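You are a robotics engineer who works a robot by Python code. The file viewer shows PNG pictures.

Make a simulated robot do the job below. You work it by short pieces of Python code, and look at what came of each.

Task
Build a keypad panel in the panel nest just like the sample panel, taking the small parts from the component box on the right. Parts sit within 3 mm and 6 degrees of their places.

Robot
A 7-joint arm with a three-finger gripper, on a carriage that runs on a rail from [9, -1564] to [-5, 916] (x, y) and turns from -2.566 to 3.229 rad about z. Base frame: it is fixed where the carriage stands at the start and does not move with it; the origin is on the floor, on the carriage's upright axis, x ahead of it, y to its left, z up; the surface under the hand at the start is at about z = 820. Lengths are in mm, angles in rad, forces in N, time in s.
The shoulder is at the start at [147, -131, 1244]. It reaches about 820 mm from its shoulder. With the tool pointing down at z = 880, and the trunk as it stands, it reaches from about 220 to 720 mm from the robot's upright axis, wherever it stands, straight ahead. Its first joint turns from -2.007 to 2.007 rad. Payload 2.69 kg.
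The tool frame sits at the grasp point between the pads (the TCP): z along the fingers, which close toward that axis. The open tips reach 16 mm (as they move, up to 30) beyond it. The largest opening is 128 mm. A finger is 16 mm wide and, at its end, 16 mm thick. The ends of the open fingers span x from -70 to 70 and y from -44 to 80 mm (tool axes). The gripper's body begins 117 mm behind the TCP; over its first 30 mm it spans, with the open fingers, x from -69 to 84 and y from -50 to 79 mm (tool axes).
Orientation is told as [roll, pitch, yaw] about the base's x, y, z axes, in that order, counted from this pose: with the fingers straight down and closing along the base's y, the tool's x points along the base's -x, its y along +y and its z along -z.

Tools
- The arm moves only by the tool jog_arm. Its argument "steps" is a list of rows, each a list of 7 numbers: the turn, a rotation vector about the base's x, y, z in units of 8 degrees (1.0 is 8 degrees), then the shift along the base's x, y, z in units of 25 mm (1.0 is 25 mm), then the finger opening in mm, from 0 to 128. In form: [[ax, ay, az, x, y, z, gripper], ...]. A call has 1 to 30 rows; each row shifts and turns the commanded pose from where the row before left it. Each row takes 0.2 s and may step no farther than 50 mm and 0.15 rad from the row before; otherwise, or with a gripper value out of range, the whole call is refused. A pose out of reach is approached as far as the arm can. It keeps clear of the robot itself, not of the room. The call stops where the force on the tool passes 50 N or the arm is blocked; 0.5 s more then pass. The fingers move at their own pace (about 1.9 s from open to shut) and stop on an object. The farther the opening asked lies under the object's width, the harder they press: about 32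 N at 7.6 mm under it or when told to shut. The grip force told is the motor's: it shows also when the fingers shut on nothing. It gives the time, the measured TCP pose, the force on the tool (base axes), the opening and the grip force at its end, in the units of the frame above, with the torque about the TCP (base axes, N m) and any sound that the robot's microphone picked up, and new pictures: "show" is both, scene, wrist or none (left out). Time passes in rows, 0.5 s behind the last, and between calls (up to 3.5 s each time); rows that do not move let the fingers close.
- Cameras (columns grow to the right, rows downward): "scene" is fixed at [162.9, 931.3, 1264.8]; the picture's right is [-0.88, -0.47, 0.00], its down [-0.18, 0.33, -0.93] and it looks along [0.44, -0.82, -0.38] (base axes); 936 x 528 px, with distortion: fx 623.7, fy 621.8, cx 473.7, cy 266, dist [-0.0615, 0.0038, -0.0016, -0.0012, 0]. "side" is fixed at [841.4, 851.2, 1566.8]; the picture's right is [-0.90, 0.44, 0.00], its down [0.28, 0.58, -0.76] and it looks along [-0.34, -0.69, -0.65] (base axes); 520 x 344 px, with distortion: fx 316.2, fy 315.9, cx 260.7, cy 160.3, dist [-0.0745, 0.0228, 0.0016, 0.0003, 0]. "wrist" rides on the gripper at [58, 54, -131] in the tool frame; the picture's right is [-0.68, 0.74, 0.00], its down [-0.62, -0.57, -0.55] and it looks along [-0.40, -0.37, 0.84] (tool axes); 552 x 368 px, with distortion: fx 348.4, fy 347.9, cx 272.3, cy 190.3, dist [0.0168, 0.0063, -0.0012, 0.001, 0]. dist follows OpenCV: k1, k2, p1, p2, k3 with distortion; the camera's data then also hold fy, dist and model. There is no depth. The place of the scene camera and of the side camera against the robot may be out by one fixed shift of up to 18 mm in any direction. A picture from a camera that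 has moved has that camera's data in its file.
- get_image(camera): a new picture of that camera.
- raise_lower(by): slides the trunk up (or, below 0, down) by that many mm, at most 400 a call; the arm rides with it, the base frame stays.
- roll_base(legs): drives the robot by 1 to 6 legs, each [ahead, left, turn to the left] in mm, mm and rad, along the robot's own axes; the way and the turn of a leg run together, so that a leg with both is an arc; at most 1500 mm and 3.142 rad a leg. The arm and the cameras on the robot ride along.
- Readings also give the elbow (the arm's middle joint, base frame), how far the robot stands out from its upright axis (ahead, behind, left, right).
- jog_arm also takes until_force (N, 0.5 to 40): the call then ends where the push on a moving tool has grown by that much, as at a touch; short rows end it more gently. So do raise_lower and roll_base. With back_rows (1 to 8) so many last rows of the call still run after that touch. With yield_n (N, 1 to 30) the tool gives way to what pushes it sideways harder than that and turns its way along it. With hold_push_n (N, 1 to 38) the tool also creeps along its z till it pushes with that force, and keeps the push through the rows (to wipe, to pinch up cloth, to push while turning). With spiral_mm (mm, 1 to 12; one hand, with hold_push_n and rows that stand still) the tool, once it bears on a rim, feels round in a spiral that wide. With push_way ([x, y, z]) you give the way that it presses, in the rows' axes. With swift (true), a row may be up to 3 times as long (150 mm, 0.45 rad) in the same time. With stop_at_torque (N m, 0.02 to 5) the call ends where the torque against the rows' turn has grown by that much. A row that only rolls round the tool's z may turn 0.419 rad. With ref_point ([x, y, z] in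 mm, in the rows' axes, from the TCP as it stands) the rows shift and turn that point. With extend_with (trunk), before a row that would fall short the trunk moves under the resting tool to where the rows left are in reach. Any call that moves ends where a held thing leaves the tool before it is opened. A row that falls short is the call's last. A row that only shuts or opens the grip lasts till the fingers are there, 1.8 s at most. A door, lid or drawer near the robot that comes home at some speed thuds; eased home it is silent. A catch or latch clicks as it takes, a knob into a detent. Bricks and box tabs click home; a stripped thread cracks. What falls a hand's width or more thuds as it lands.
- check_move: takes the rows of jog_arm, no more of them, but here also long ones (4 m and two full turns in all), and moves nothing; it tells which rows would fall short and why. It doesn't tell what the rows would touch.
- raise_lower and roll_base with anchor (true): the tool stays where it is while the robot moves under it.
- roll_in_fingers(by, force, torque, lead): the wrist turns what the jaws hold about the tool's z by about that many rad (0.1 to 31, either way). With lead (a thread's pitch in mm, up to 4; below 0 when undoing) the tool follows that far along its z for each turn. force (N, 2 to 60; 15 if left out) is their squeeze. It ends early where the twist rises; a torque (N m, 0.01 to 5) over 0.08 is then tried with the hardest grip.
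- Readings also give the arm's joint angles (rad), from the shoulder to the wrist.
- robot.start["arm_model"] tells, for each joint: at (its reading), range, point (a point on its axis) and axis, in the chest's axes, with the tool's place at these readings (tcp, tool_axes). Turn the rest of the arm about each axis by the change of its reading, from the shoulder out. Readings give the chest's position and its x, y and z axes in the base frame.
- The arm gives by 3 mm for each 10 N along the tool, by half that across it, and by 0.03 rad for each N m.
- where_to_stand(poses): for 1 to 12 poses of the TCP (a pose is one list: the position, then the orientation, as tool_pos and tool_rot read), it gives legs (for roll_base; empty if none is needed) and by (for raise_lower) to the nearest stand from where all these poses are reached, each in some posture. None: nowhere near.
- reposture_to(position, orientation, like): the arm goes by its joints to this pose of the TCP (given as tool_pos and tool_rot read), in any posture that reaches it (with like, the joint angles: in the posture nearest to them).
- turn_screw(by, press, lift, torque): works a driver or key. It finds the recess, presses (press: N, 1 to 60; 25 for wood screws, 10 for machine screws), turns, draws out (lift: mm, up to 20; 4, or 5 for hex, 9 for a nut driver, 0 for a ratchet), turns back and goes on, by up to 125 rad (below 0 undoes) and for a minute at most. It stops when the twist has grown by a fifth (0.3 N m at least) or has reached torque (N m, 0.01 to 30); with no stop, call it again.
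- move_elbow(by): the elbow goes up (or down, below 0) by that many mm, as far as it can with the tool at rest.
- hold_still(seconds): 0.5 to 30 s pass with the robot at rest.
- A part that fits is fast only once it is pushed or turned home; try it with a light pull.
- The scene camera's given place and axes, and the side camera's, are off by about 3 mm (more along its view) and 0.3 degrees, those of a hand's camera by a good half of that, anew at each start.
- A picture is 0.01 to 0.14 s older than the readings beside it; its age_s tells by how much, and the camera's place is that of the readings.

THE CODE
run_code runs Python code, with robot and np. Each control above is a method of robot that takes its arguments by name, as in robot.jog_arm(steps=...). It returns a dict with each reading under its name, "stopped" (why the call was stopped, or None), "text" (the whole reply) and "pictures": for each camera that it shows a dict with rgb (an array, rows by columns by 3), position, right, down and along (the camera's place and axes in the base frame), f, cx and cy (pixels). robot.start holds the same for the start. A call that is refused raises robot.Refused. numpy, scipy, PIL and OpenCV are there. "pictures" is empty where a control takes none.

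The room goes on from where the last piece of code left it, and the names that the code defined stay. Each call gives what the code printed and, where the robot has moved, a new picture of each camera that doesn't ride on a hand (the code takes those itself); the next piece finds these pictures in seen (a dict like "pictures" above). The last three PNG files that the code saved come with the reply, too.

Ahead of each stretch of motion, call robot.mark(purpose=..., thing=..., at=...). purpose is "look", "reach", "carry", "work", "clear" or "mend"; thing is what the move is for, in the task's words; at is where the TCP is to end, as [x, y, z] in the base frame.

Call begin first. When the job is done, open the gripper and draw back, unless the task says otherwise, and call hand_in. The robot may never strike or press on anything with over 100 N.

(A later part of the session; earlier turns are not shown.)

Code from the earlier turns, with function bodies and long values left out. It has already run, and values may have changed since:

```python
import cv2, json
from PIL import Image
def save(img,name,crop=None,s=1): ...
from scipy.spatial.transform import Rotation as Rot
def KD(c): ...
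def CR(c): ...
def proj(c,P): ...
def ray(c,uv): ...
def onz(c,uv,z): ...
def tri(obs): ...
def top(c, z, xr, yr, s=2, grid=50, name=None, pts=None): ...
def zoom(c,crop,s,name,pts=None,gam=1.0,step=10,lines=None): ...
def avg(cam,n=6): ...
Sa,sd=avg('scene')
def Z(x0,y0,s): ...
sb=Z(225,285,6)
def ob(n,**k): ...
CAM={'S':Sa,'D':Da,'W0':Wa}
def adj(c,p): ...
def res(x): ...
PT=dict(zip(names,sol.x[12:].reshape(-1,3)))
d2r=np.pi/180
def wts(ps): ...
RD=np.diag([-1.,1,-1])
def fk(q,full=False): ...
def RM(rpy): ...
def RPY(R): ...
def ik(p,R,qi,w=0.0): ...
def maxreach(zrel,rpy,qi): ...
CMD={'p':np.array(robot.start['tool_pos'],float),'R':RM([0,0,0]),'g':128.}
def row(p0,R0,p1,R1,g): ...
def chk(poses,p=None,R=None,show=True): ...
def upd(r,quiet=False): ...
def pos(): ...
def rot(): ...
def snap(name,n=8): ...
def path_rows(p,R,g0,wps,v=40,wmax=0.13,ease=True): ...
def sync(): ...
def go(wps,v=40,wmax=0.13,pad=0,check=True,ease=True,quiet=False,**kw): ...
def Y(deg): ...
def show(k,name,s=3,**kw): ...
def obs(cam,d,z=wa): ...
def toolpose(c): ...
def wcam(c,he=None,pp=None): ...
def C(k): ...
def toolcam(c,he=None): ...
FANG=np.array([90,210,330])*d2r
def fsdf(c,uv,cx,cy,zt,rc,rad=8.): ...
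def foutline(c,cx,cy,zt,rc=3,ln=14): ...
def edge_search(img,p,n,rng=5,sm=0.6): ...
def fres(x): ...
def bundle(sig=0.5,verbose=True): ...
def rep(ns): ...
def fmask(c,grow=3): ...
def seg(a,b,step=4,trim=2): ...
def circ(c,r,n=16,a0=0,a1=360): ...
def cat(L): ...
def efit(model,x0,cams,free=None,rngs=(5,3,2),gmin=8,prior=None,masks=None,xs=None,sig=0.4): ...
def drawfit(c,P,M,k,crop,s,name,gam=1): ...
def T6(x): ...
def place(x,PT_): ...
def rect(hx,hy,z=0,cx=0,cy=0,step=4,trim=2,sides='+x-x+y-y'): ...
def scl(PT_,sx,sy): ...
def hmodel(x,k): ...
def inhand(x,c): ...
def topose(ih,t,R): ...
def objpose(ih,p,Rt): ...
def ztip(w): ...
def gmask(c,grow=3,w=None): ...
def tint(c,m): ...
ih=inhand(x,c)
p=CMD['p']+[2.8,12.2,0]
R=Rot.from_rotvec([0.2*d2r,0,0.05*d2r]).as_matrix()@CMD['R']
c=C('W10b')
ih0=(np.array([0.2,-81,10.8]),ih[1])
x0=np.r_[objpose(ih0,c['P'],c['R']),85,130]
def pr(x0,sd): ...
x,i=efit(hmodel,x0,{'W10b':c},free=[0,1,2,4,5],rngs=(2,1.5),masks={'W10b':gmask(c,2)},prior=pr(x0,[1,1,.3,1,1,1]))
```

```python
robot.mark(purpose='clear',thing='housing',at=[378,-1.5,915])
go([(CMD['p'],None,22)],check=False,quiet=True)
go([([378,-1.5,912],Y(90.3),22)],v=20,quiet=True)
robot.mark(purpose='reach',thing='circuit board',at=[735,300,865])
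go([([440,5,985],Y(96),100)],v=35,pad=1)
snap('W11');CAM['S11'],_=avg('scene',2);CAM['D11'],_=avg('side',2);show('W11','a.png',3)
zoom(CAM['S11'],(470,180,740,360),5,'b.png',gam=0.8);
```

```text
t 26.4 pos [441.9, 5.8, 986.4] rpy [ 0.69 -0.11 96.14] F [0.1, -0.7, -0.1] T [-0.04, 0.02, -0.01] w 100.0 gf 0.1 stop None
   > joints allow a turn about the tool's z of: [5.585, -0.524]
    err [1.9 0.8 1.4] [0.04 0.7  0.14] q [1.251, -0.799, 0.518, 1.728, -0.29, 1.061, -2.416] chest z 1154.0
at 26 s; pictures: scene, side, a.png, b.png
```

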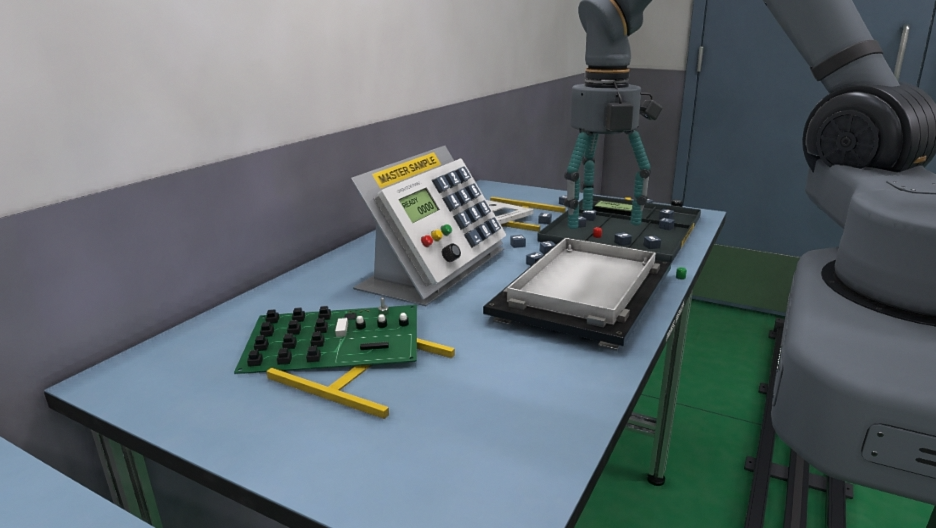

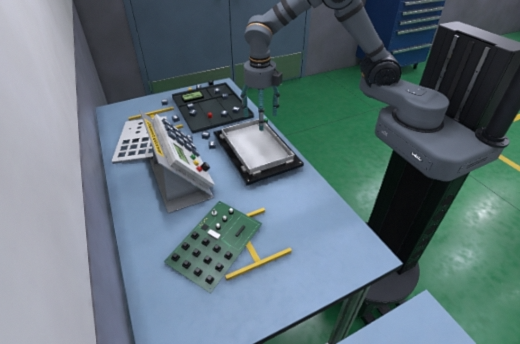

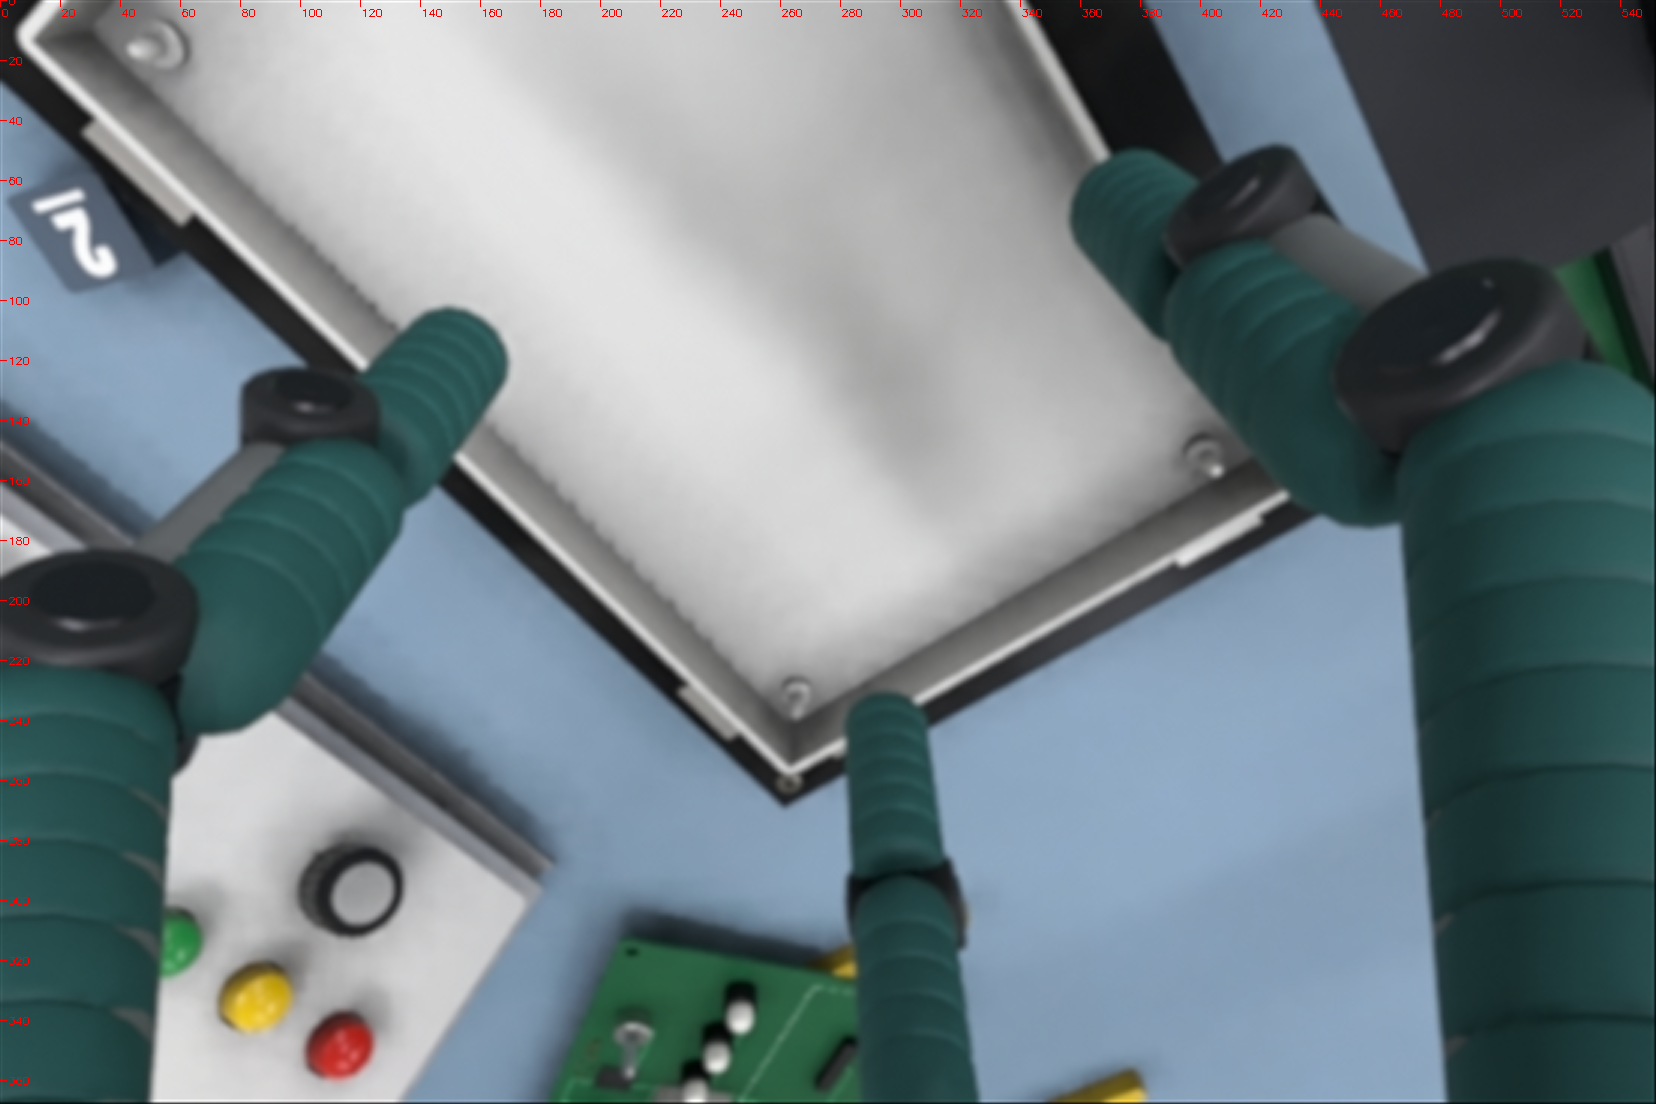

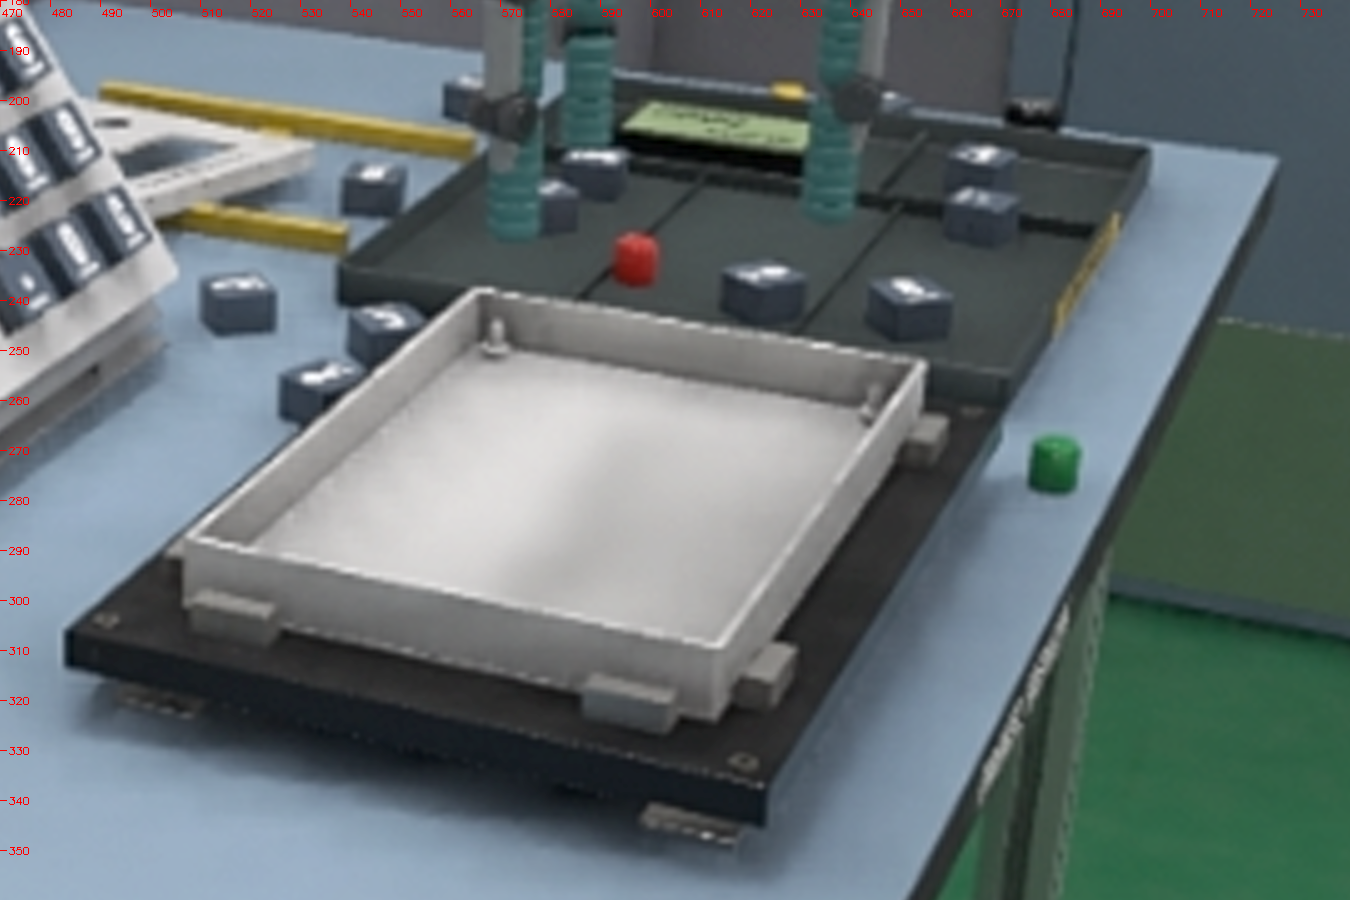

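```python
CMD['R']=Rot.from_rotvec([0,0.3*d2r,0]).as_matrix()@CMD['R']
go([([560,200,985],Y(108),100),([655,265,975],Y(116),100)],v=45)
snap('W12');show('W12','a.png',3)
go([([722,305,925],Y(123),100)],v=30)
snap('W13');CAM['S13'],_=avg('scene',2);CAM['D13'],_=avg('side',2);show('W13','b.png',3)
```

```text
t 28.8 pos [657.5, 266.3, 974.1] rpy [  0.34  -0.52 115.97] F [-0.2, 0.2, -0.8] T [-0.02, 0.01, 0.02] w 100.0 gf 0.1 stop None
   > joints allow a turn about the tool's z of: [5.411, -0.524]
    err [ 2.5  1.3 -0.9] [ 0.31  0.53 -0.03] q [0.559, -0.621, 0.866, 1.112, -0.387, 1.386, -2.361] chest z 1154.0
t 30.2 pos [722.1, 304.2, 925.7] rpy [  0.17  -0.34 123.19] F [0.1, 0.3, 0.2] T [-0.01, -0.01, 0.01] w 100.0 gf 0.0 stop None
   > joints allow a turn about the tool's z of: [5.76, -0.349]
    err [ 0.1 -0.8  0.7] [0.19 0.33 0.19] q [0.241, -0.286, 1.192, 0.625, -0.466, 1.588, -2.581] chest z 1154.0
at 30 s; pictures: scene, side, a.png, b.png
```

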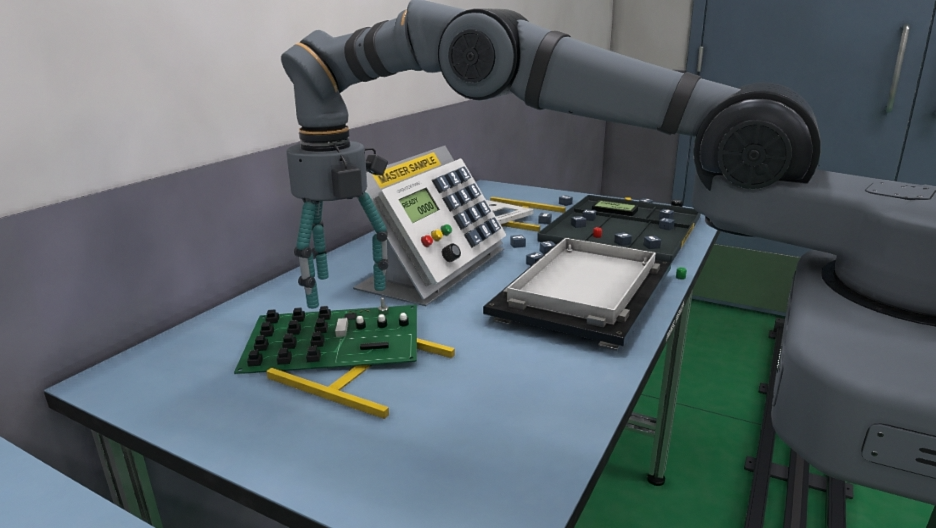

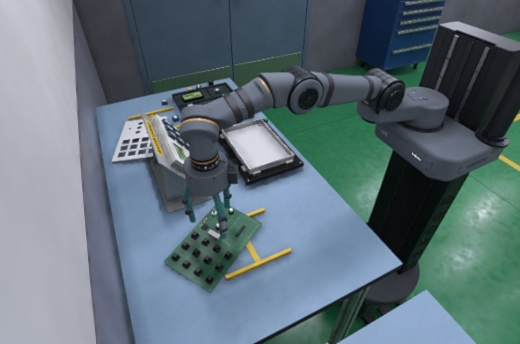

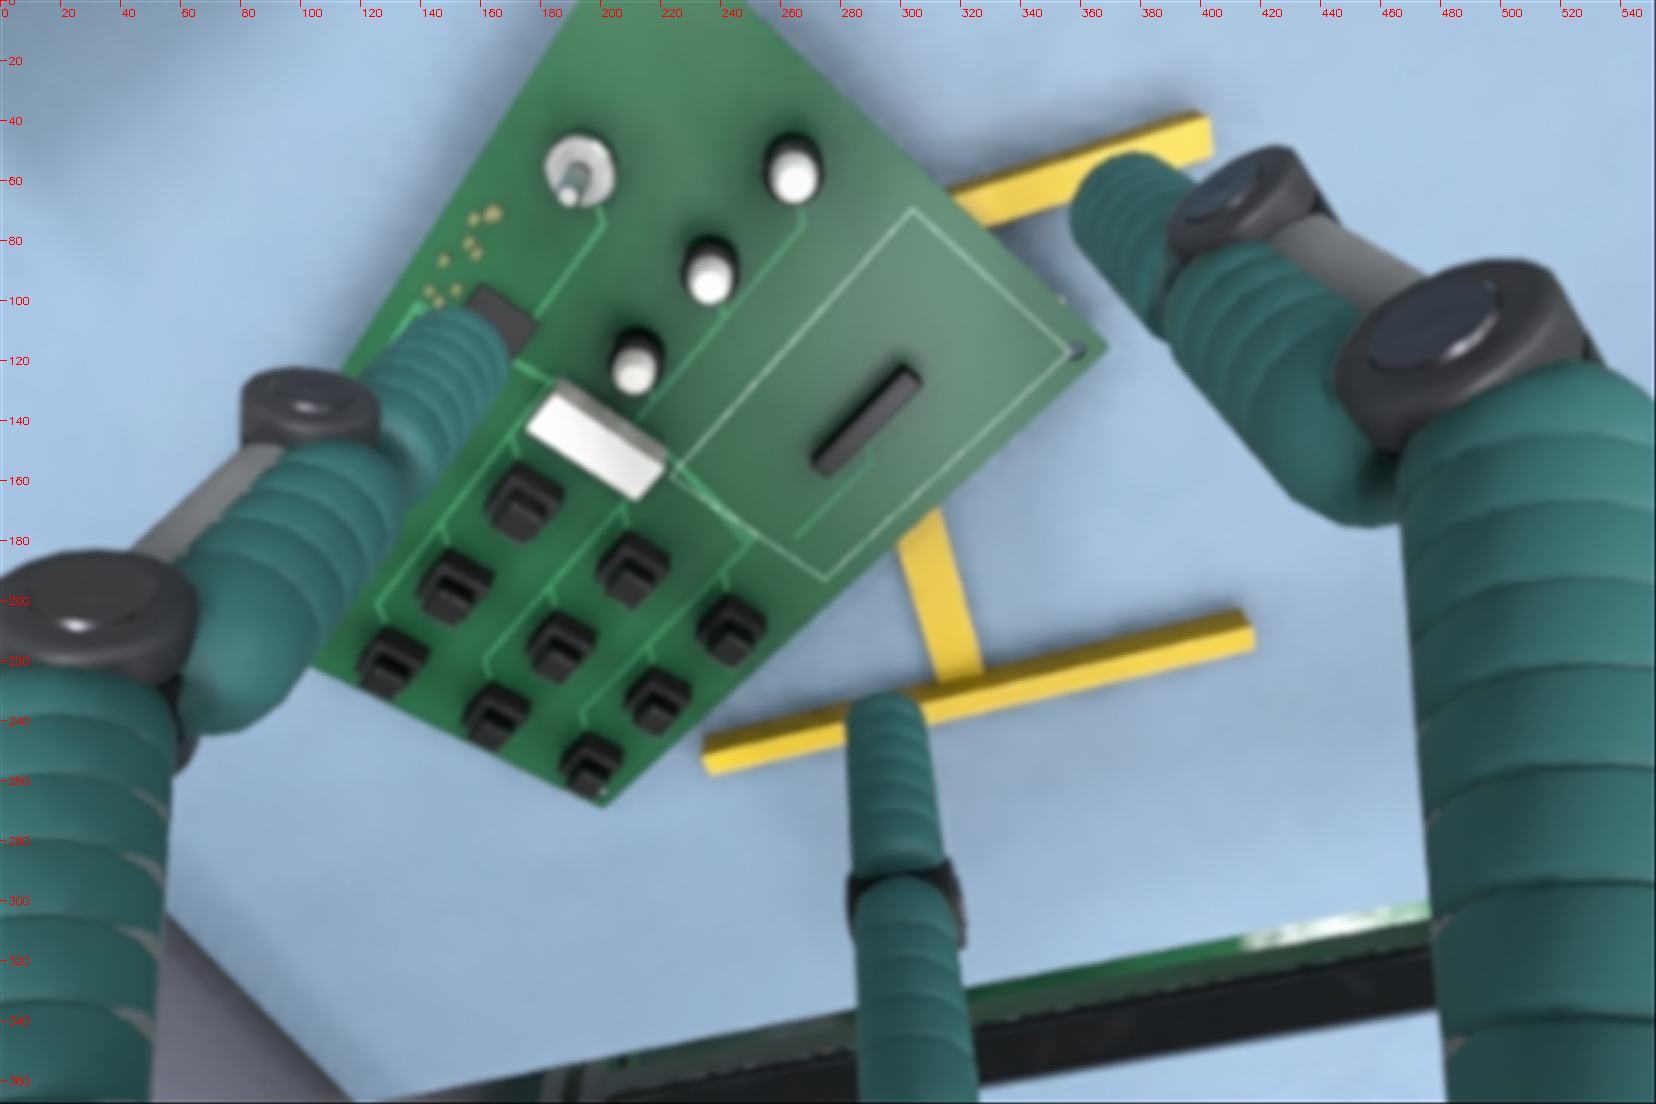

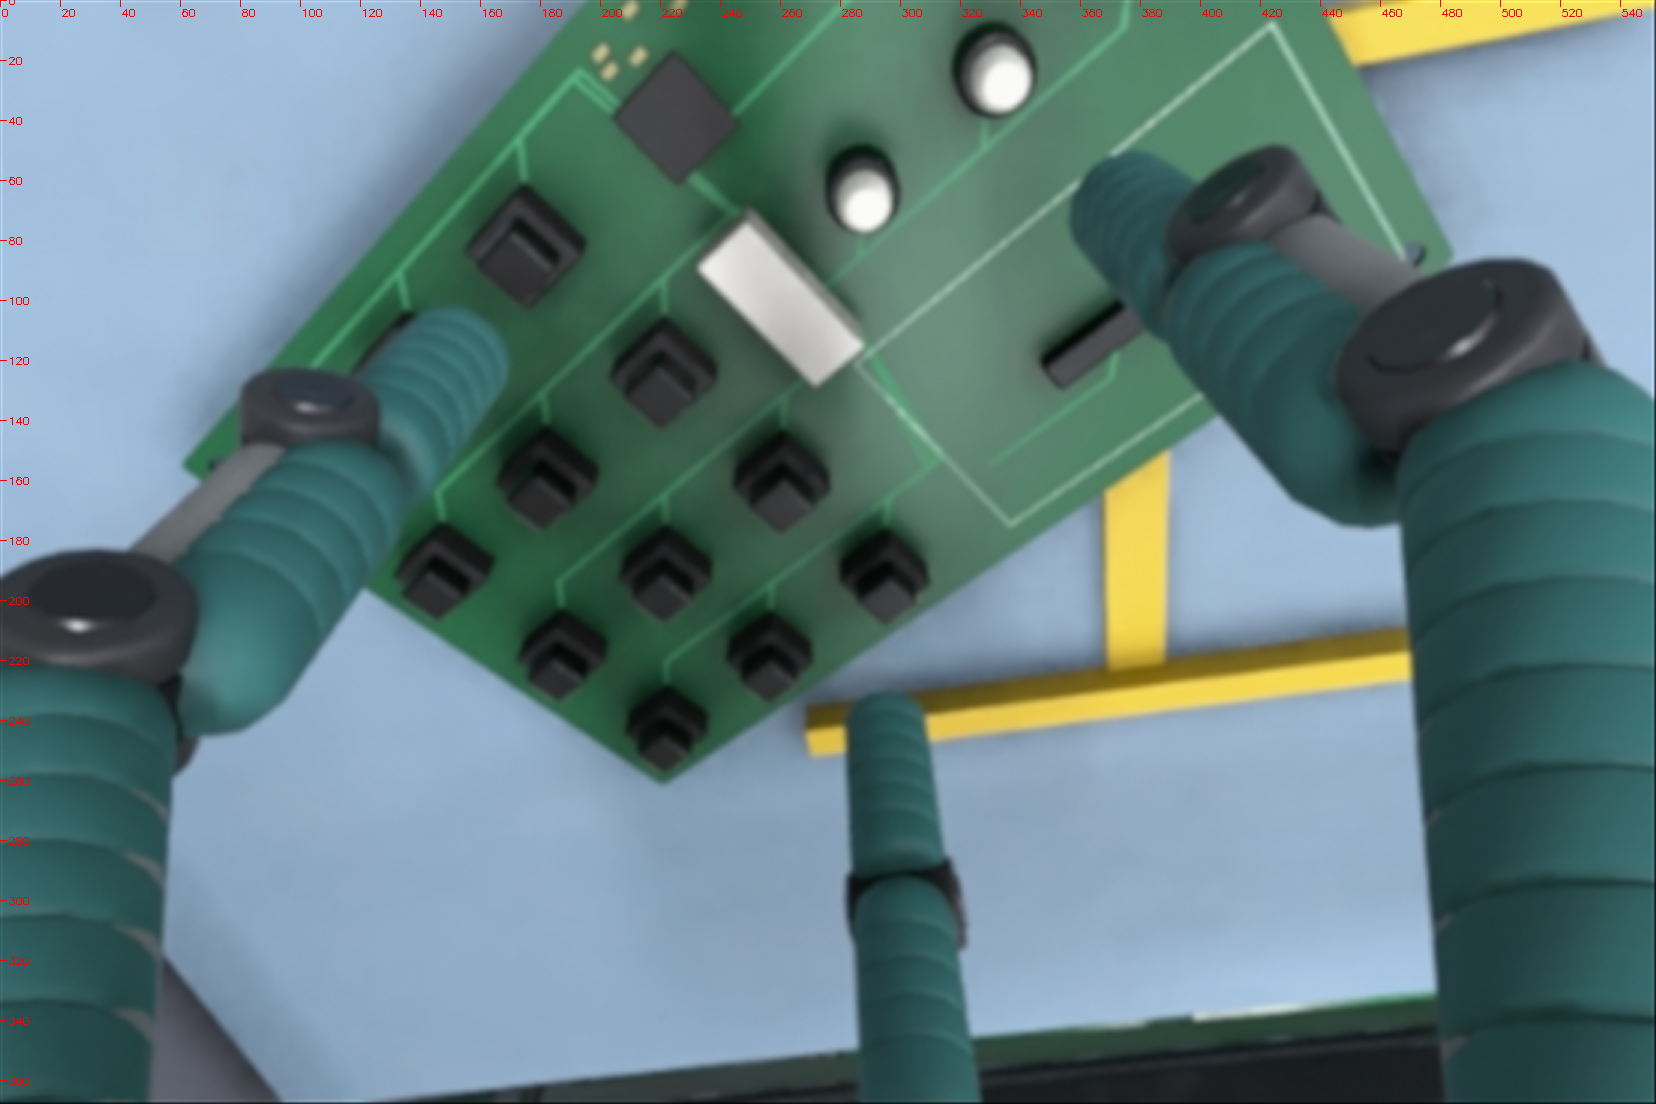

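```python
obs('W12',{'pTL':(1109,348),'pTR':(605,810),'sk1':(913,208),'sk2':(674,475),'sk3':(826,580),'wb2':(558,392),'wb1':(526,427),'wb4':(637,501),'wb3':(666,465),'L0':(795,181),'L1':(709,284),'L2':(634,375),'shaft':(568,196),'r1a':(1250,637),'r1b':(708,765),'r2a':(1211,135),'hoTL':(1076,351)})
obs('W13',{'pTL':(1453,256),'pTR':(663,786),'pBR':(182,465),'sk1':(1272,23),'sk2':(857,364),'sk3':(1011,526),'wb2':(745,220),'wb1':(697,268),'wb4':(816,387),'wb3':(864,346),'L1':(1002,83),'L2':(865,206),'r1b':(810,744)})
obs('W11',{'pBL':(622,935),'s++':(788,783),'n++':(785,806),'k2':(75,230),'L0':(740,1018),'L1':(717,1057),'shaft':(629,1073),'hoBL':(631,951),'N++':(791,777),'N+-':(14,38),'pinA':(133,52),'pinB':(796,713),'pinC':(1218,470),'sk1':(816,986)})
obs('W3',{'L0':(1377,923),'L1':(1414,959),'L2':(1449,994),'shaft':(1346,1030),'sk1':(1418,845),'sk2':(1525,959),'hoBL':(1231,943),'hoTL':(1570,753)})
obs('W4',{'L0':(539,971),'L1':(567,1018),'L2':(593,1059),'sk1':(609,910),'sk2':(678,1049),'sk3':(814,1031),'hoBL':(409,944),'hoTL':(760,880)})
obs('S',{'shaft':(942,77),'hoTL':(1116,434),'hoBL':(1120,130),'hoTR':(88,505),'sk1':(1117,294),'sk3':(661,461),'L0':(1068,180),'L1':(937,188),'L2':(807,198)},sb)
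obs('S11',{'N++':(181,540),'N+-':(477,286),'pinA':(497,322)},Z(470,180,5))
obs('W9',{'s-+':(882,533)},Z(0,0,2));obs('W10',{'s-+':(898,550)},Z(0,0,2))
names=bundle()
rep(['pTL','pTR','pBL','pBR','sk1','sk2','sk3','wb1','wb2','wb3','wb4','L0','L1','L2','shaft','hoTL','hoBL','s--','s+-','s-+','s++','N++','N+-','pinA','r1a','r1b','k2'])
# board frame: X = up (toward display), Y = left, Z = normal
cs=np.array([PT[k] for k in ('pTL','pTR','pBR','pBL')]);cen=cs.mean(0)
ex=(cs[0]+cs[1]-cs[2]-cs[3]);ey=(cs[0]+cs[3]-cs[1]-cs[2]);print(np.linalg.norm(ex)/2,np.linalg.norm(ey)/2)
u,_,vt=np.linalg.svd(np.c_[ex/np.linalg.norm(ex),ey/np.linalg.norm(ey),np.cross(ex,ey)/np.linalg.norm(np.cross(ex,ey))]);RP=u@vt
PX=np.r_[cen,Rot.from_matrix(RP).as_euler('xyz')/d2r];print(PX)
for n in PT:
    if n[:2] in('sk','wb','st','ho','sh') or n[0]=='L':
        if n[:3] not in('stT','stb'): print(n,(RP.T@(PT[n]-cen)).round(1))
```

```text
S [ 6.13 -4.79  2.87] [ 0.04 -0.05  0.22]
D [  3.39 -10.32   0.36] [ 0.08 -0.12  0.16]
he [-1.11 -1.48  2.96] [-0.08 -0.08 -0.07]
rms 0.6833651322477674
W0 [0.25 0.07 0.37] [ 0.01 -0.03 -0.01]
W1 [-0.25  0.23 -0.34] [ 0.04  0.02 -0.02]
W10 [0.3  0.04 0.1 ] [ 0.   -0.   -0.01]
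W11 [-0.03  0.63  0.1 ] [ 0.04 -0.02  0.01]
W12 [-0.35 -0.81 -0.07] [-0.02  0.    0.01]
W13 [ 0.7   0.06 -0.32] [ 0.   -0.01  0.  ]
W2 [-0.1  -0.54  0.04] [-0.01  0.01 -0.  ]
W3 [-0.58 -0.07  0.02] [-0.02  0.03 -0.02]
W4 [0.29 0.34 0.24] [ 0.01 -0.05  0.06]
W5 [-0.11 -0.08 -0.03] [0.   0.01 0.  ]
W9 [-0.03 -0.1  -0.13] [-0.01 -0.    0.  ]
pTL [586.6 316.1 829.2] S:0.5 D:0.2 W3:0.3 W4:0.1 W12:0.4 W13:0.3
pTR [793.8 449.6 820.3] S:0.4 D:0.5 W12:0.4 W13:0.2
pBL [670.3 185.6 837.6] S:0.2 D:0.1 W3:0.2 W4:0.5 W11:0.6
pBR [878.1 318.2 828.4] S:0.3 D:0.6 W13:0.1
sk1 [629.7 263.5 833.7] W12:0.3 W13:0.2 W11:0.3 W3:1.0 W4:0.3 S:0.7
sk2 [715.1 318.3 830.1] W12:0.5 W13:0.3 W3:0.3 W4:1.0
sk3 [683.  369.5 826.6] W12:0.2 W13:0.2 W4:0.9 S:0.3
wb1 [744.2 287.4 842.6] S:0.5 D:0.5 W12:0.4 W13:0.2
wb2 [732.6 280.  842.3] S:0.4 D:0.7 W12:1.1 W13:0.2
wb3 [712.9 310.3 839.9] S:0.4 D:0.4 W12:0.3 W13:0.4
wb4 [724.8 318.4 839.7] S:0.3 D:1.0 W12:0.4 W13:0.2
L0 [655.  245.2 848.9] W12:0.2 W11:0.4 W3:0.1 W4:0.2 S:0.4
L1 [682.1 262.5 847.8] W12:0.5 W13:0.4 W11:0.5 W3:0.4 W4:0.0 S:0.5
L2 [709.1 279.9 846.6] W12:0.3 W13:0.3 W3:0.5 W4:0.5 S:0.3
shaft [703.  231.4 861.7] W12:0.3 W11:0.1 W3:0.7 S:0.2
hoTL [595.8 314.4 829.6] W12:0.2 W3:0.2 W4:0.3 S:0.2
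hoBL [673.5 194.6 837.4] W11:0.2 W3:0.1 W4:0.4 S:0.2
s-- [ 358.3 -152.9  849.3] W1:0.2 W2:0.1 S:0.1
s+- [ 558.6 -152.   848.9] W1:0.2 W2:0.4 W3:0.3 S:0.2
s-+ [356.  147.9 849.8] W3:0.1 W4:0.0 S:0.2 D:0.4 W9:0.1 W10:0.2
s++ [556.8 148.8 849.3] W3:0.3 W4:0.3 S:0.1 D:0.6 W11:0.3
N++ [541.  129.7 872.2] W11:0.0 S11:0.1
N+- [ 541.6 -130.5  873.9] W11:0.0 S11:0.1
pinA [ 528.7 -117.2  866.2] W11:0.1 S11:0.3
r1a [555.7 428.8 830.1] S:0.7 D:0.2 W4:1.2 W5:0.0 W12:0.7
r1b [744.8 431.  830. ] S:0.2 D:1.1 W12:0.2 W13:0.1
k2 [ 592.6 -108.4  836.8] W1:0.2 W2:0.4 D:0.3 W11:0.3
155.81182642576226 246.62986947586455
[732.21 317.41 828.86   2.1    3.02 122.74]
st32 [-55.3 -98.   18.8]
st31 [-55.7 -57.7  18.9]
st30 [-55.7 -18.   19.2]
st22 [-18.1 -97.9  18.8]
st21 [-17.3 -58.4  20. ]
st20 [-18.4 -17.5  20. ]
st12 [ 19.7 -97.4  19. ]
st11 [ 19.8 -57.7  19.1]
st10 [ 19.1 -17.3  18.9]
st02 [ 57.5 -98.   18.2]
st01 [ 57.7 -57.8  18.3]
st00 [ 57.8 -17.5  18.7]
wb1 [-32.3   6.6  11.8]
wb2 [-32.3  20.3  11. ]
wb3 [ 3.9 20.4 10.5]
wb4 [ 4.3  6.1 10.9]
sk1 [  9.8 115.5   1.2]
sk2 [ 9.9 14.   1.2]
sk3 [70.5 13.2  1. ]
L0 [-20.  104.6  15.2]
L1 [-20.   72.5  15.3]
L2 [-19.9  40.3  15.2]
shaft [-58.2  72.1  27.1]
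hoTL [ 71.1 116.5   0.2]
hoBL [-71.9 115.9   0.5]
at 30 s; pictures: none, as the robot has not moved
```

```python
PR=rect(78,123.3)
def pmodel(x,k): return place(x,scl(PR,x[6]/78,x[7]/123.3))
cams={k:C(k) for k in ('W3','W4','W11','W12','W13')};MK={k:gmask(c,2) for k,c in cams.items()}
x,i=efit(pmodel,np.r_[PX,78,123.3],cams,rngs=(2.5,2,1.5),masks=MK);print(x,i['sd'],i['med'],i['n']);PX2=x
def otop(c,x,h,xr,yr,s=4,grid=10,gam=1,name=None):
    t,R=T6(x);d=dict(c);d['position']=R.T@(np.asarray(c['position'])-t);d['right'],d['down'],d['along']=CR(c)@R
    im=top(d,h,xr,yr,s,grid)
    if gam!=1: im=(255*(im/255.)**gam).astype(np.uint8)
    if name: Image.fromarray(im).save(name)
    return im
otop(cams['W13'],x,10,(-85,85),(-130,130),6,gam=0.55,name='a.png');otop(cams['W12'],x,10,(-85,85),(-130,130),6,gam=0.55,name='b.png')
zoom(Sa,(295,285,425,375),11,'c.png',gam=0.5);
```

```text
[732.39 317.25 828.93   2.23   3.21 122.79  78.34 123.81] [0.1  0.1  0.15 0.06 0.08 0.03 0.06 0.13] 0.13436645474360748 443
at 30 s; pictures: a.png, b.png, c.png
```

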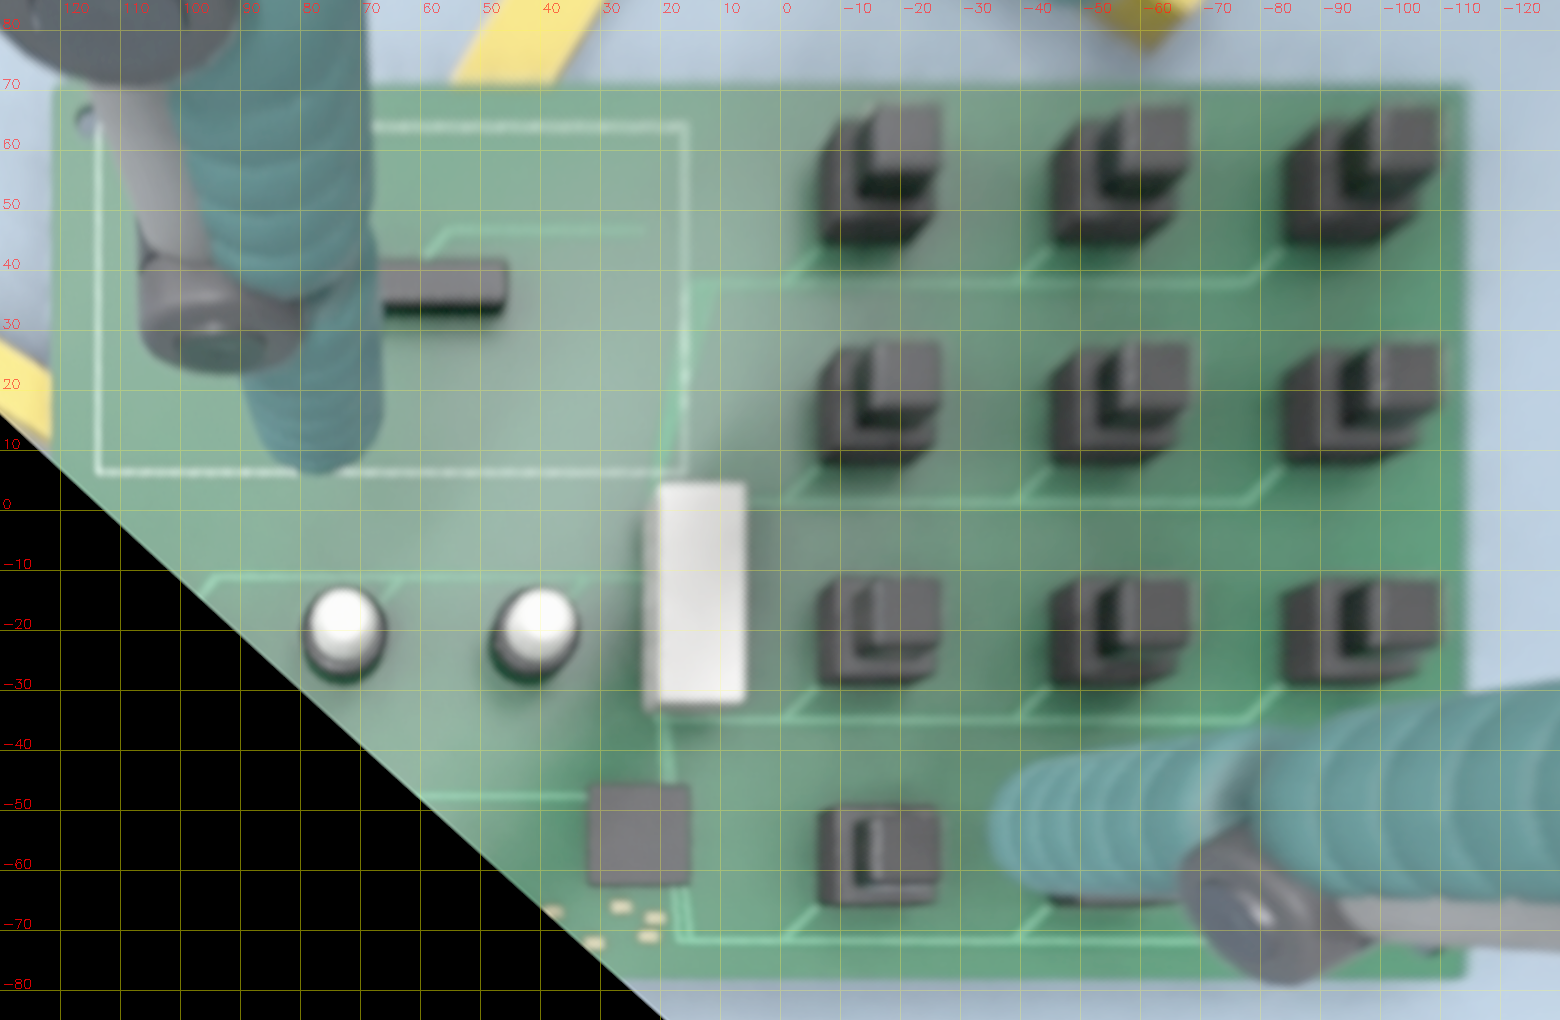

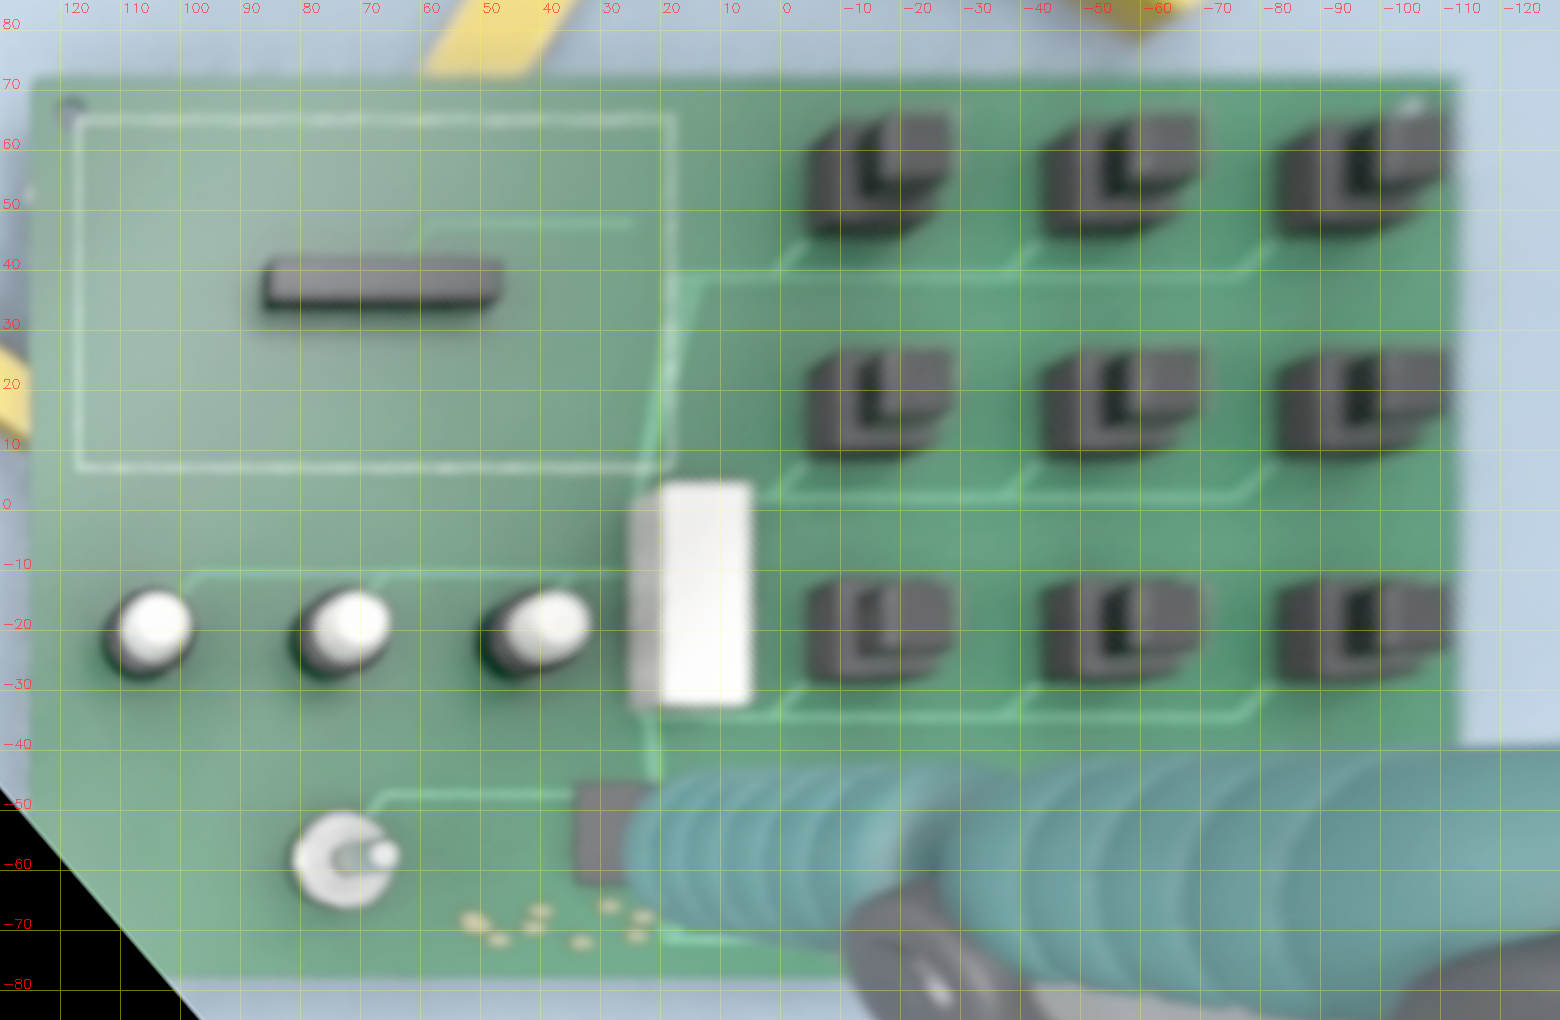

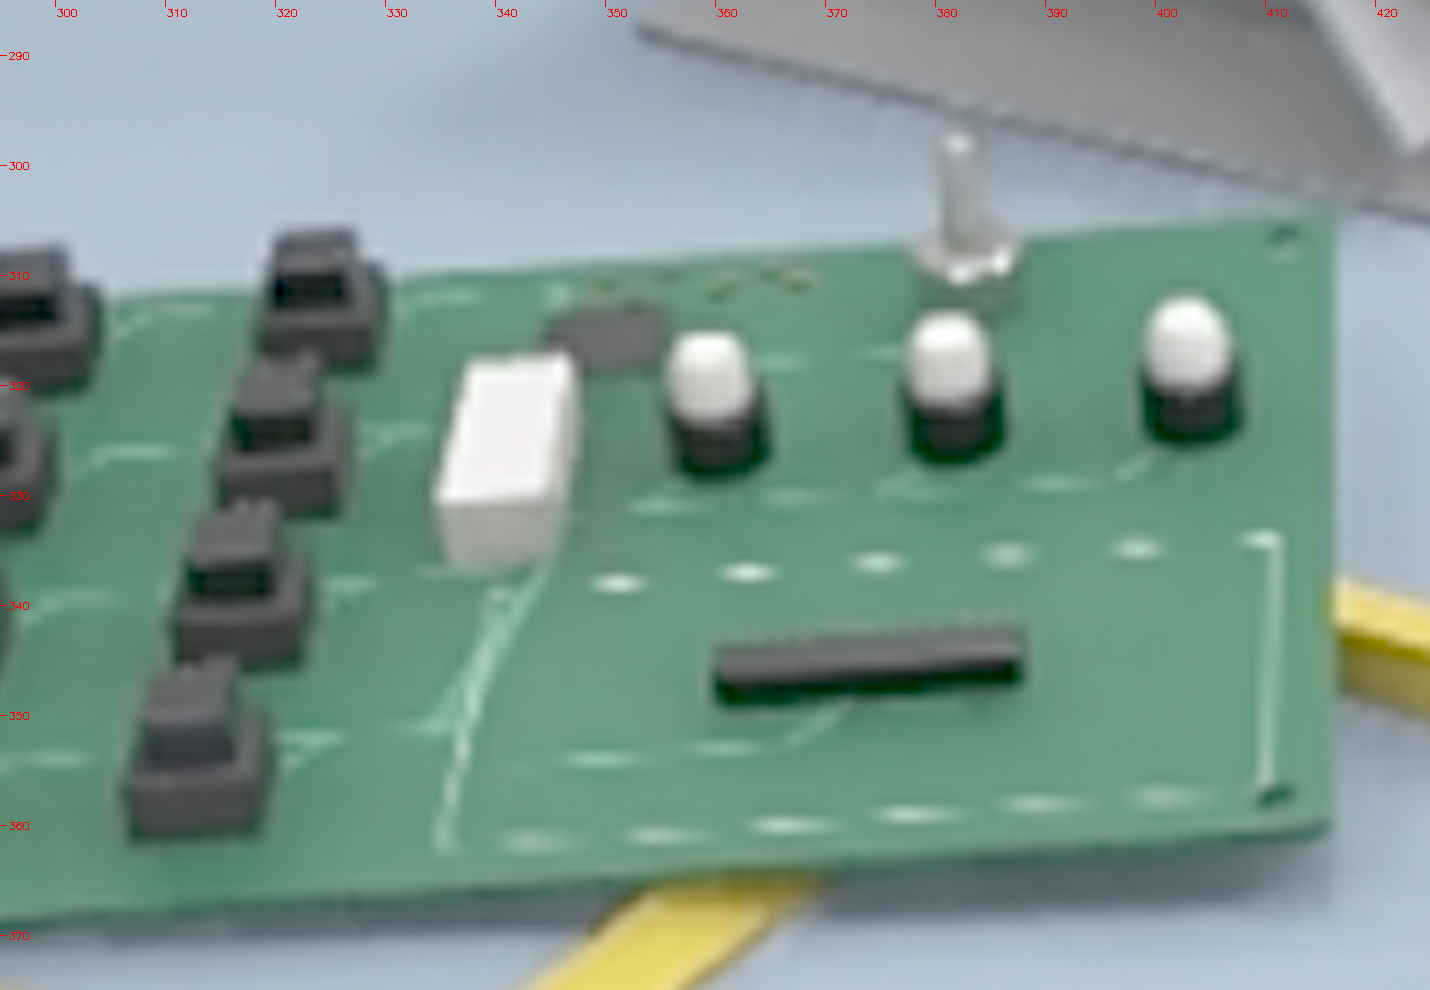

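```python
RECTS=[('blk',-14,13.2,18,7)]+[('s%d%d'%(r_,c_),57-38*r_,-17.2-40*c_,8.5,8.5) for r_ in range(4) for c_ in range(3)]
CIRS=[('L%d'%k,-20,104.5-32*k,7) for k in range(3)]+[('enc',-58,72.3,8)]
LOW=[('hdr',40,65,3.5,20)]
def sd_all(P,rects=RECTS,cirs=CIRS):
    D=[]
    for n,x,y,a,b in rects:
        dx=np.abs(P[...,0]-x)-a;dy=np.abs(P[...,1]-y)-b
        D.append(np.hypot(np.maximum(dx,0),np.maximum(dy,0))+np.minimum(np.maximum(dx,dy),0))
    for n,x,y,r_ in cirs: D.append(np.hypot(P[...,0]-x,P[...,1]-y)-r_)
    return np.stack(D,-1)
NM=[r_[0] for r_ in RECTS]+[c_[0] for c_ in CIRS]
gx=np.arange(-160,160.01,0.25);GX,GY=np.meshgrid(gx,gx,indexing='ij')
Dall=sd_all(np.stack([GX,GY],-1));DM=Dall.min(-1)-8;ID=Dall.argmin(-1);del Dall
NXg,NYg=np.gradient(DM,0.25)
def lk(A,P): return A[np.clip(np.round((P[...,0]+160)*4).astype(int),0,len(gx)-1),np.clip(np.round((P[...,1]+160)*4).astype(int),0,len(gx)-1)]
cx,cy=np.meshgrid(np.arange(-60,61,1.),np.arange(-60,81,1.),indexing='ij');CC=np.c_[cx.ravel(),cy.ravel()]
found=[]
for th in np.arange(0,120,2.5):
    E=np.c_[np.cos((th+np.array([0,120,240]))*d2r),np.sin((th+np.array([0,120,240]))*d2r)]
    for r_ in np.arange(14,68,1.):
        F=CC[:,None,:]+r_*E[None];d=lk(DM,F);m=(np.abs(d)<0.55).all(1)
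        for j in np.where(m)[0]:
            n=np.c_[lk(NXg,F[j]),lk(NYg,F[j])];n/=np.linalg.norm(n,axis=1,keepdims=True)+1e-9
            ca=(n*E).sum(1)
            if ca.min()<0.35: continue
            # frictionless force balance
            lam=np.array([np.cross(n[1],n[2]),np.cross(n[2],n[0]),np.cross(n[0],n[1])])
            A=np.vstack([n.T,np.cross(F[j]-CC[j],n)[None]/r_]);from scipy.optimize import nnls
            l,rs=nnls(np.vstack([A,10*np.ones(3)]),[0,0,0,10.])
            cl=max(lk(DM,CC[j]+(r_+dl)*E).min() for dl in (2,3,4,5,6,8))
            if rs<0.15 and l.min()>0.15 and cl>1.2: found.append((cl,rs,*CC[j],th,r_,tuple(NM[k] for k in lk(ID,F[j])),732.4-0.541*CC[j][0]-0.84*CC[j][1]))
best={}
for f in found:
    k=tuple(sorted(f[6]))
    best.setdefault(k,[]).append(f)
for k,v in sorted(best.items(),key=lambda kv:min(f[7] for f in kv[1])):
    f=max(v,key=lambda f:f[0]-10*f[1]);print(len(v),f[6],'clear %.1f res %.2f c=(%.0f,%.0f) th %.1f r %.0f  x=%.0f'%(f[0],f[1],f[2],f[3],f[4],f[5],f[7]))
```

```text
40 ('L1', 'L1', 'L1') clear 3.0 res 0.00 c=(-20,73) th 57.5 r 15  x=682
2 ('L0', 'enc', 'L2') clear 2.5 res 0.02 c=(-29,73) th 60.0 r 45  x=687
50 ('enc', 'enc', 'enc') clear 7.9 res 0.00 c=(-58,72) th 50.0 r 16  x=703
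12 ('s00', 's00', 's00') clear 3.9 res 0.03 c=(55,-17) th 2.5 r 18  x=717
2 ('s00', 's10', 's00') clear 3.3 res 0.07 c=(47,-23) th 90.0 r 22  x=726
1 ('L2', 'blk', 'blk') clear 3.0 res 0.10 c=(-18,24) th 110.0 r 31  x=722
7 ('s10', 's10', 's10') clear 2.5 res 0.02 c=(20,-16) th 42.5 r 18  x=735
1 ('s10', 's10', 's00') clear 3.3 res 0.07 c=(29,-23) th 90.0 r 22  x=736
2 ('s00', 's10', 's01') clear 2.3 res 0.04 c=(42,-33) th 42.5 r 42  x=737
2 ('blk', 'enc', 's30') clear 4.4 res 0.03 c=(-45,22) th 0.0 r 57  x=738
2 ('s00', 's11', 's01') clear 2.8 res 0.09 c=(45,-39) th 67.5 r 42  x=741
3 ('blk', 's20', 's10') clear 4.8 res 0.00 c=(0,-11) th 90.0 r 39  x=742
1 ('s00', 's10', 's11') clear 1.4 res 0.04 c=(34,-33) th 17.5 r 42  x=742
24 ('s00', 's11', 's02') clear 1.5 res 0.00 c=(50,-60) th 60.0 r 48  x=756
14 ('s01', 's01', 's01') clear 3.9 res 0.03 c=(55,-57) th 2.5 r 18  x=751
2 ('s10', 's11', 's01') clear 6.0 res 0.03 c=(33,-41) th 107.5 r 42  x=749
1 ('s01', 's11', 's01') clear 1.8 res 0.06 c=(47,-52) th 30.0 r 22  x=751
1 ('blk', 's21', 's01') clear 6.1 res 0.08 c=(16,-34) th 97.5 r 62  x=752
3 ('s10', 'blk', 's21') clear 1.5 res 0.08 c=(-13,-19) th 2.5 r 49  x=755
2 ('s20', 's20', 's20') clear 1.6 res 0.03 c=(-20,-16) th 20.0 r 18  x=757
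2 ('s10', 's20', 's11') clear 2.3 res 0.04 c=(4,-33) th 42.5 r 42  x=758
24 ('s01', 's10', 's12') clear 2.5 res 0.00 c=(26,-60) th 0.0 r 47  x=769
1 ('s01', 's11', 's11') clear 1.8 res 0.06 c=(29,-52) th 30.0 r 22  x=760
13 ('s10', 's30', 's21') clear 2.2 res 0.00 c=(-21,-25) th 30.0 r 49  x=765
2 ('s10', 's21', 's11') clear 2.8 res 0.09 c=(7,-39) th 67.5 r 42  x=761
1 ('s10', 's20', 's21') clear 2.3 res 0.04 c=(-4,-33) th 17.5 r 42  x=762
1 ('blk', 's30', 's21') clear 5.1 res 0.14 c=(-22,-22) th 50.0 r 52  x=763
24 ('s10', 's21', 's12') clear 1.5 res 0.00 c=(12,-60) th 60.0 r 48  x=776
14 ('s11', 's11', 's11') clear 2.5 res 0.02 c=(18,-56) th 17.5 r 18  x=770
1 ('blk', 's31', 's12') clear 2.2 res 0.13 c=(-9,-39) th 72.5 r 66  x=770
1 ('s11', 's21', 's11') clear 1.8 res 0.06 c=(9,-52) th 30.0 r 22  x=771
12 ('s30', 's30', 's30') clear 3.4 res 0.03 c=(-55,-17) th 57.5 r 18  x=776
1 ('s30', 's30', 's20') clear 3.3 res 0.07 c=(-47,-23) th 90.0 r 22  x=777
1 ('s20', 's30', 's21') clear 1.4 res 0.04 c=(-34,-33) th 42.5 r 42  x=779
24 ('s11', 's20', 's22') clear 1.5 res 0.00 c=(-12,-60) th 0.0 r 47  x=789
1 ('s11', 's21', 's21') clear 1.8 res 0.06 c=(-9,-52) th 30.0 r 22  x=781
2 ('s20', 's30', 's31') clear 2.3 res 0.04 c=(-42,-33) th 17.5 r 42  x=783
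24 ('s20', 's31', 's22') clear 2.5 res 0.00 c=(-26,-60) th 60.0 r 48  x=797
14 ('s21', 's21', 's21') clear 2.5 res 0.02 c=(-20,-56) th 17.5 r 18  x=790
2 ('s30', 's31', 's21') clear 2.8 res 0.09 c=(-45,-39) th 112.5 r 42  x=790
1 ('s21', 's31', 's21') clear 1.8 res 0.06 c=(-29,-52) th 30.0 r 22  x=792
24 ('s21', 's30', 's32') clear 1.5 res 0.00 c=(-50,-60) th 0.0 r 47  x=810
1 ('s21', 's31', 's31') clear 1.8 res 0.06 c=(-47,-52) th 30.0 r 22  x=802
14 ('s31', 's31', 's31') clear 3.9 res 0.03 c=(-55,-57) th 57.5 r 18  x=810
at 30 s; pictures: none, as the robot has not moved
```

```python
def pcb_grasp(x,h):
    t,Rb=T6(x);Rt=Rot.from_rotvec([0,-2.5*d2r,0]).as_matrix()@Rb@RD
    tip=t+Rb@np.array([0,-10.9,6.]);tip=tip-Rt[:,2]*(h-6)
    return tip-Rt[:,2]*29.6,Rt
p,R=pcb_grasp(PX2,3);print(p,RPY(R)/d2r)
chk([(p,R)])
robot.mark(purpose='reach',thing='circuit board',at=p.tolist())
p1,R=pcb_grasp(PX2,26)
go([(p1,R,72)],v=14,pad=1)
snap('W14');show('W14','a.png',3)
c=C('W14')
def sqtop(cx,cy,hx,hy,z,step=2.5): return rect(hx,hy,z,cx,cy,step,1.5)
PM=cat([rect(78.2,123.5,0),sqtop(-14,13.2,18.1,7.1,11)])
def pm2(x,k): return place(x,PM)
x,i=efit(pm2,PX2[:6],{'W14':c},rngs=(4,2.5,1.5),masks={'W14':gmask(c,2)},prior=pr(PX2[:6],[3,3,3,.2,.2,.3]));print(x,i['sd'],i['med'],i['n'])
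drawfit(c,pm2(x,0)[0],i['M'],'W14',(0,0,552,368),3,'a.png')
t,Rb=T6(x)
for a in FANG:
    tp=c['P']+c['R']@np.array([44*np.cos(a),44*np.sin(a),29.0+23]);print(Rb.T@(tp-t))
```

```text
[740.48 325.35 861.01] [  0.12   4.56 122.65]
every row is in reach
t 31.7 pos [740.8, 327.7, 884.9] rpy [  0.4    4.35 122.61] F [0.7, 0.4, -0.3] T [0.02, -0.03, 0.02] w 72.2 gf 0.1 stop None
   > joints allow a turn about the tool's z of: [5.585, -0.524]
    err [1.27 0.78 0.96] [ 0.02  0.35 -0.06] q [0.162, -0.269, 1.306, 0.55, -0.51, 1.494, -2.45] chest z 1154.0
[732.43 316.71 829.69   2.2    3.21 122.72] [0.05 0.05 0.11 0.05 0.07 0.04] 0.06327059188750955 132
[ 1.14 32.53  2.5 ]
[ 39.15 -33.52   3.75]
[-37.05 -33.37   5.33]
at 32 s; pictures: scene, side, a.png
```

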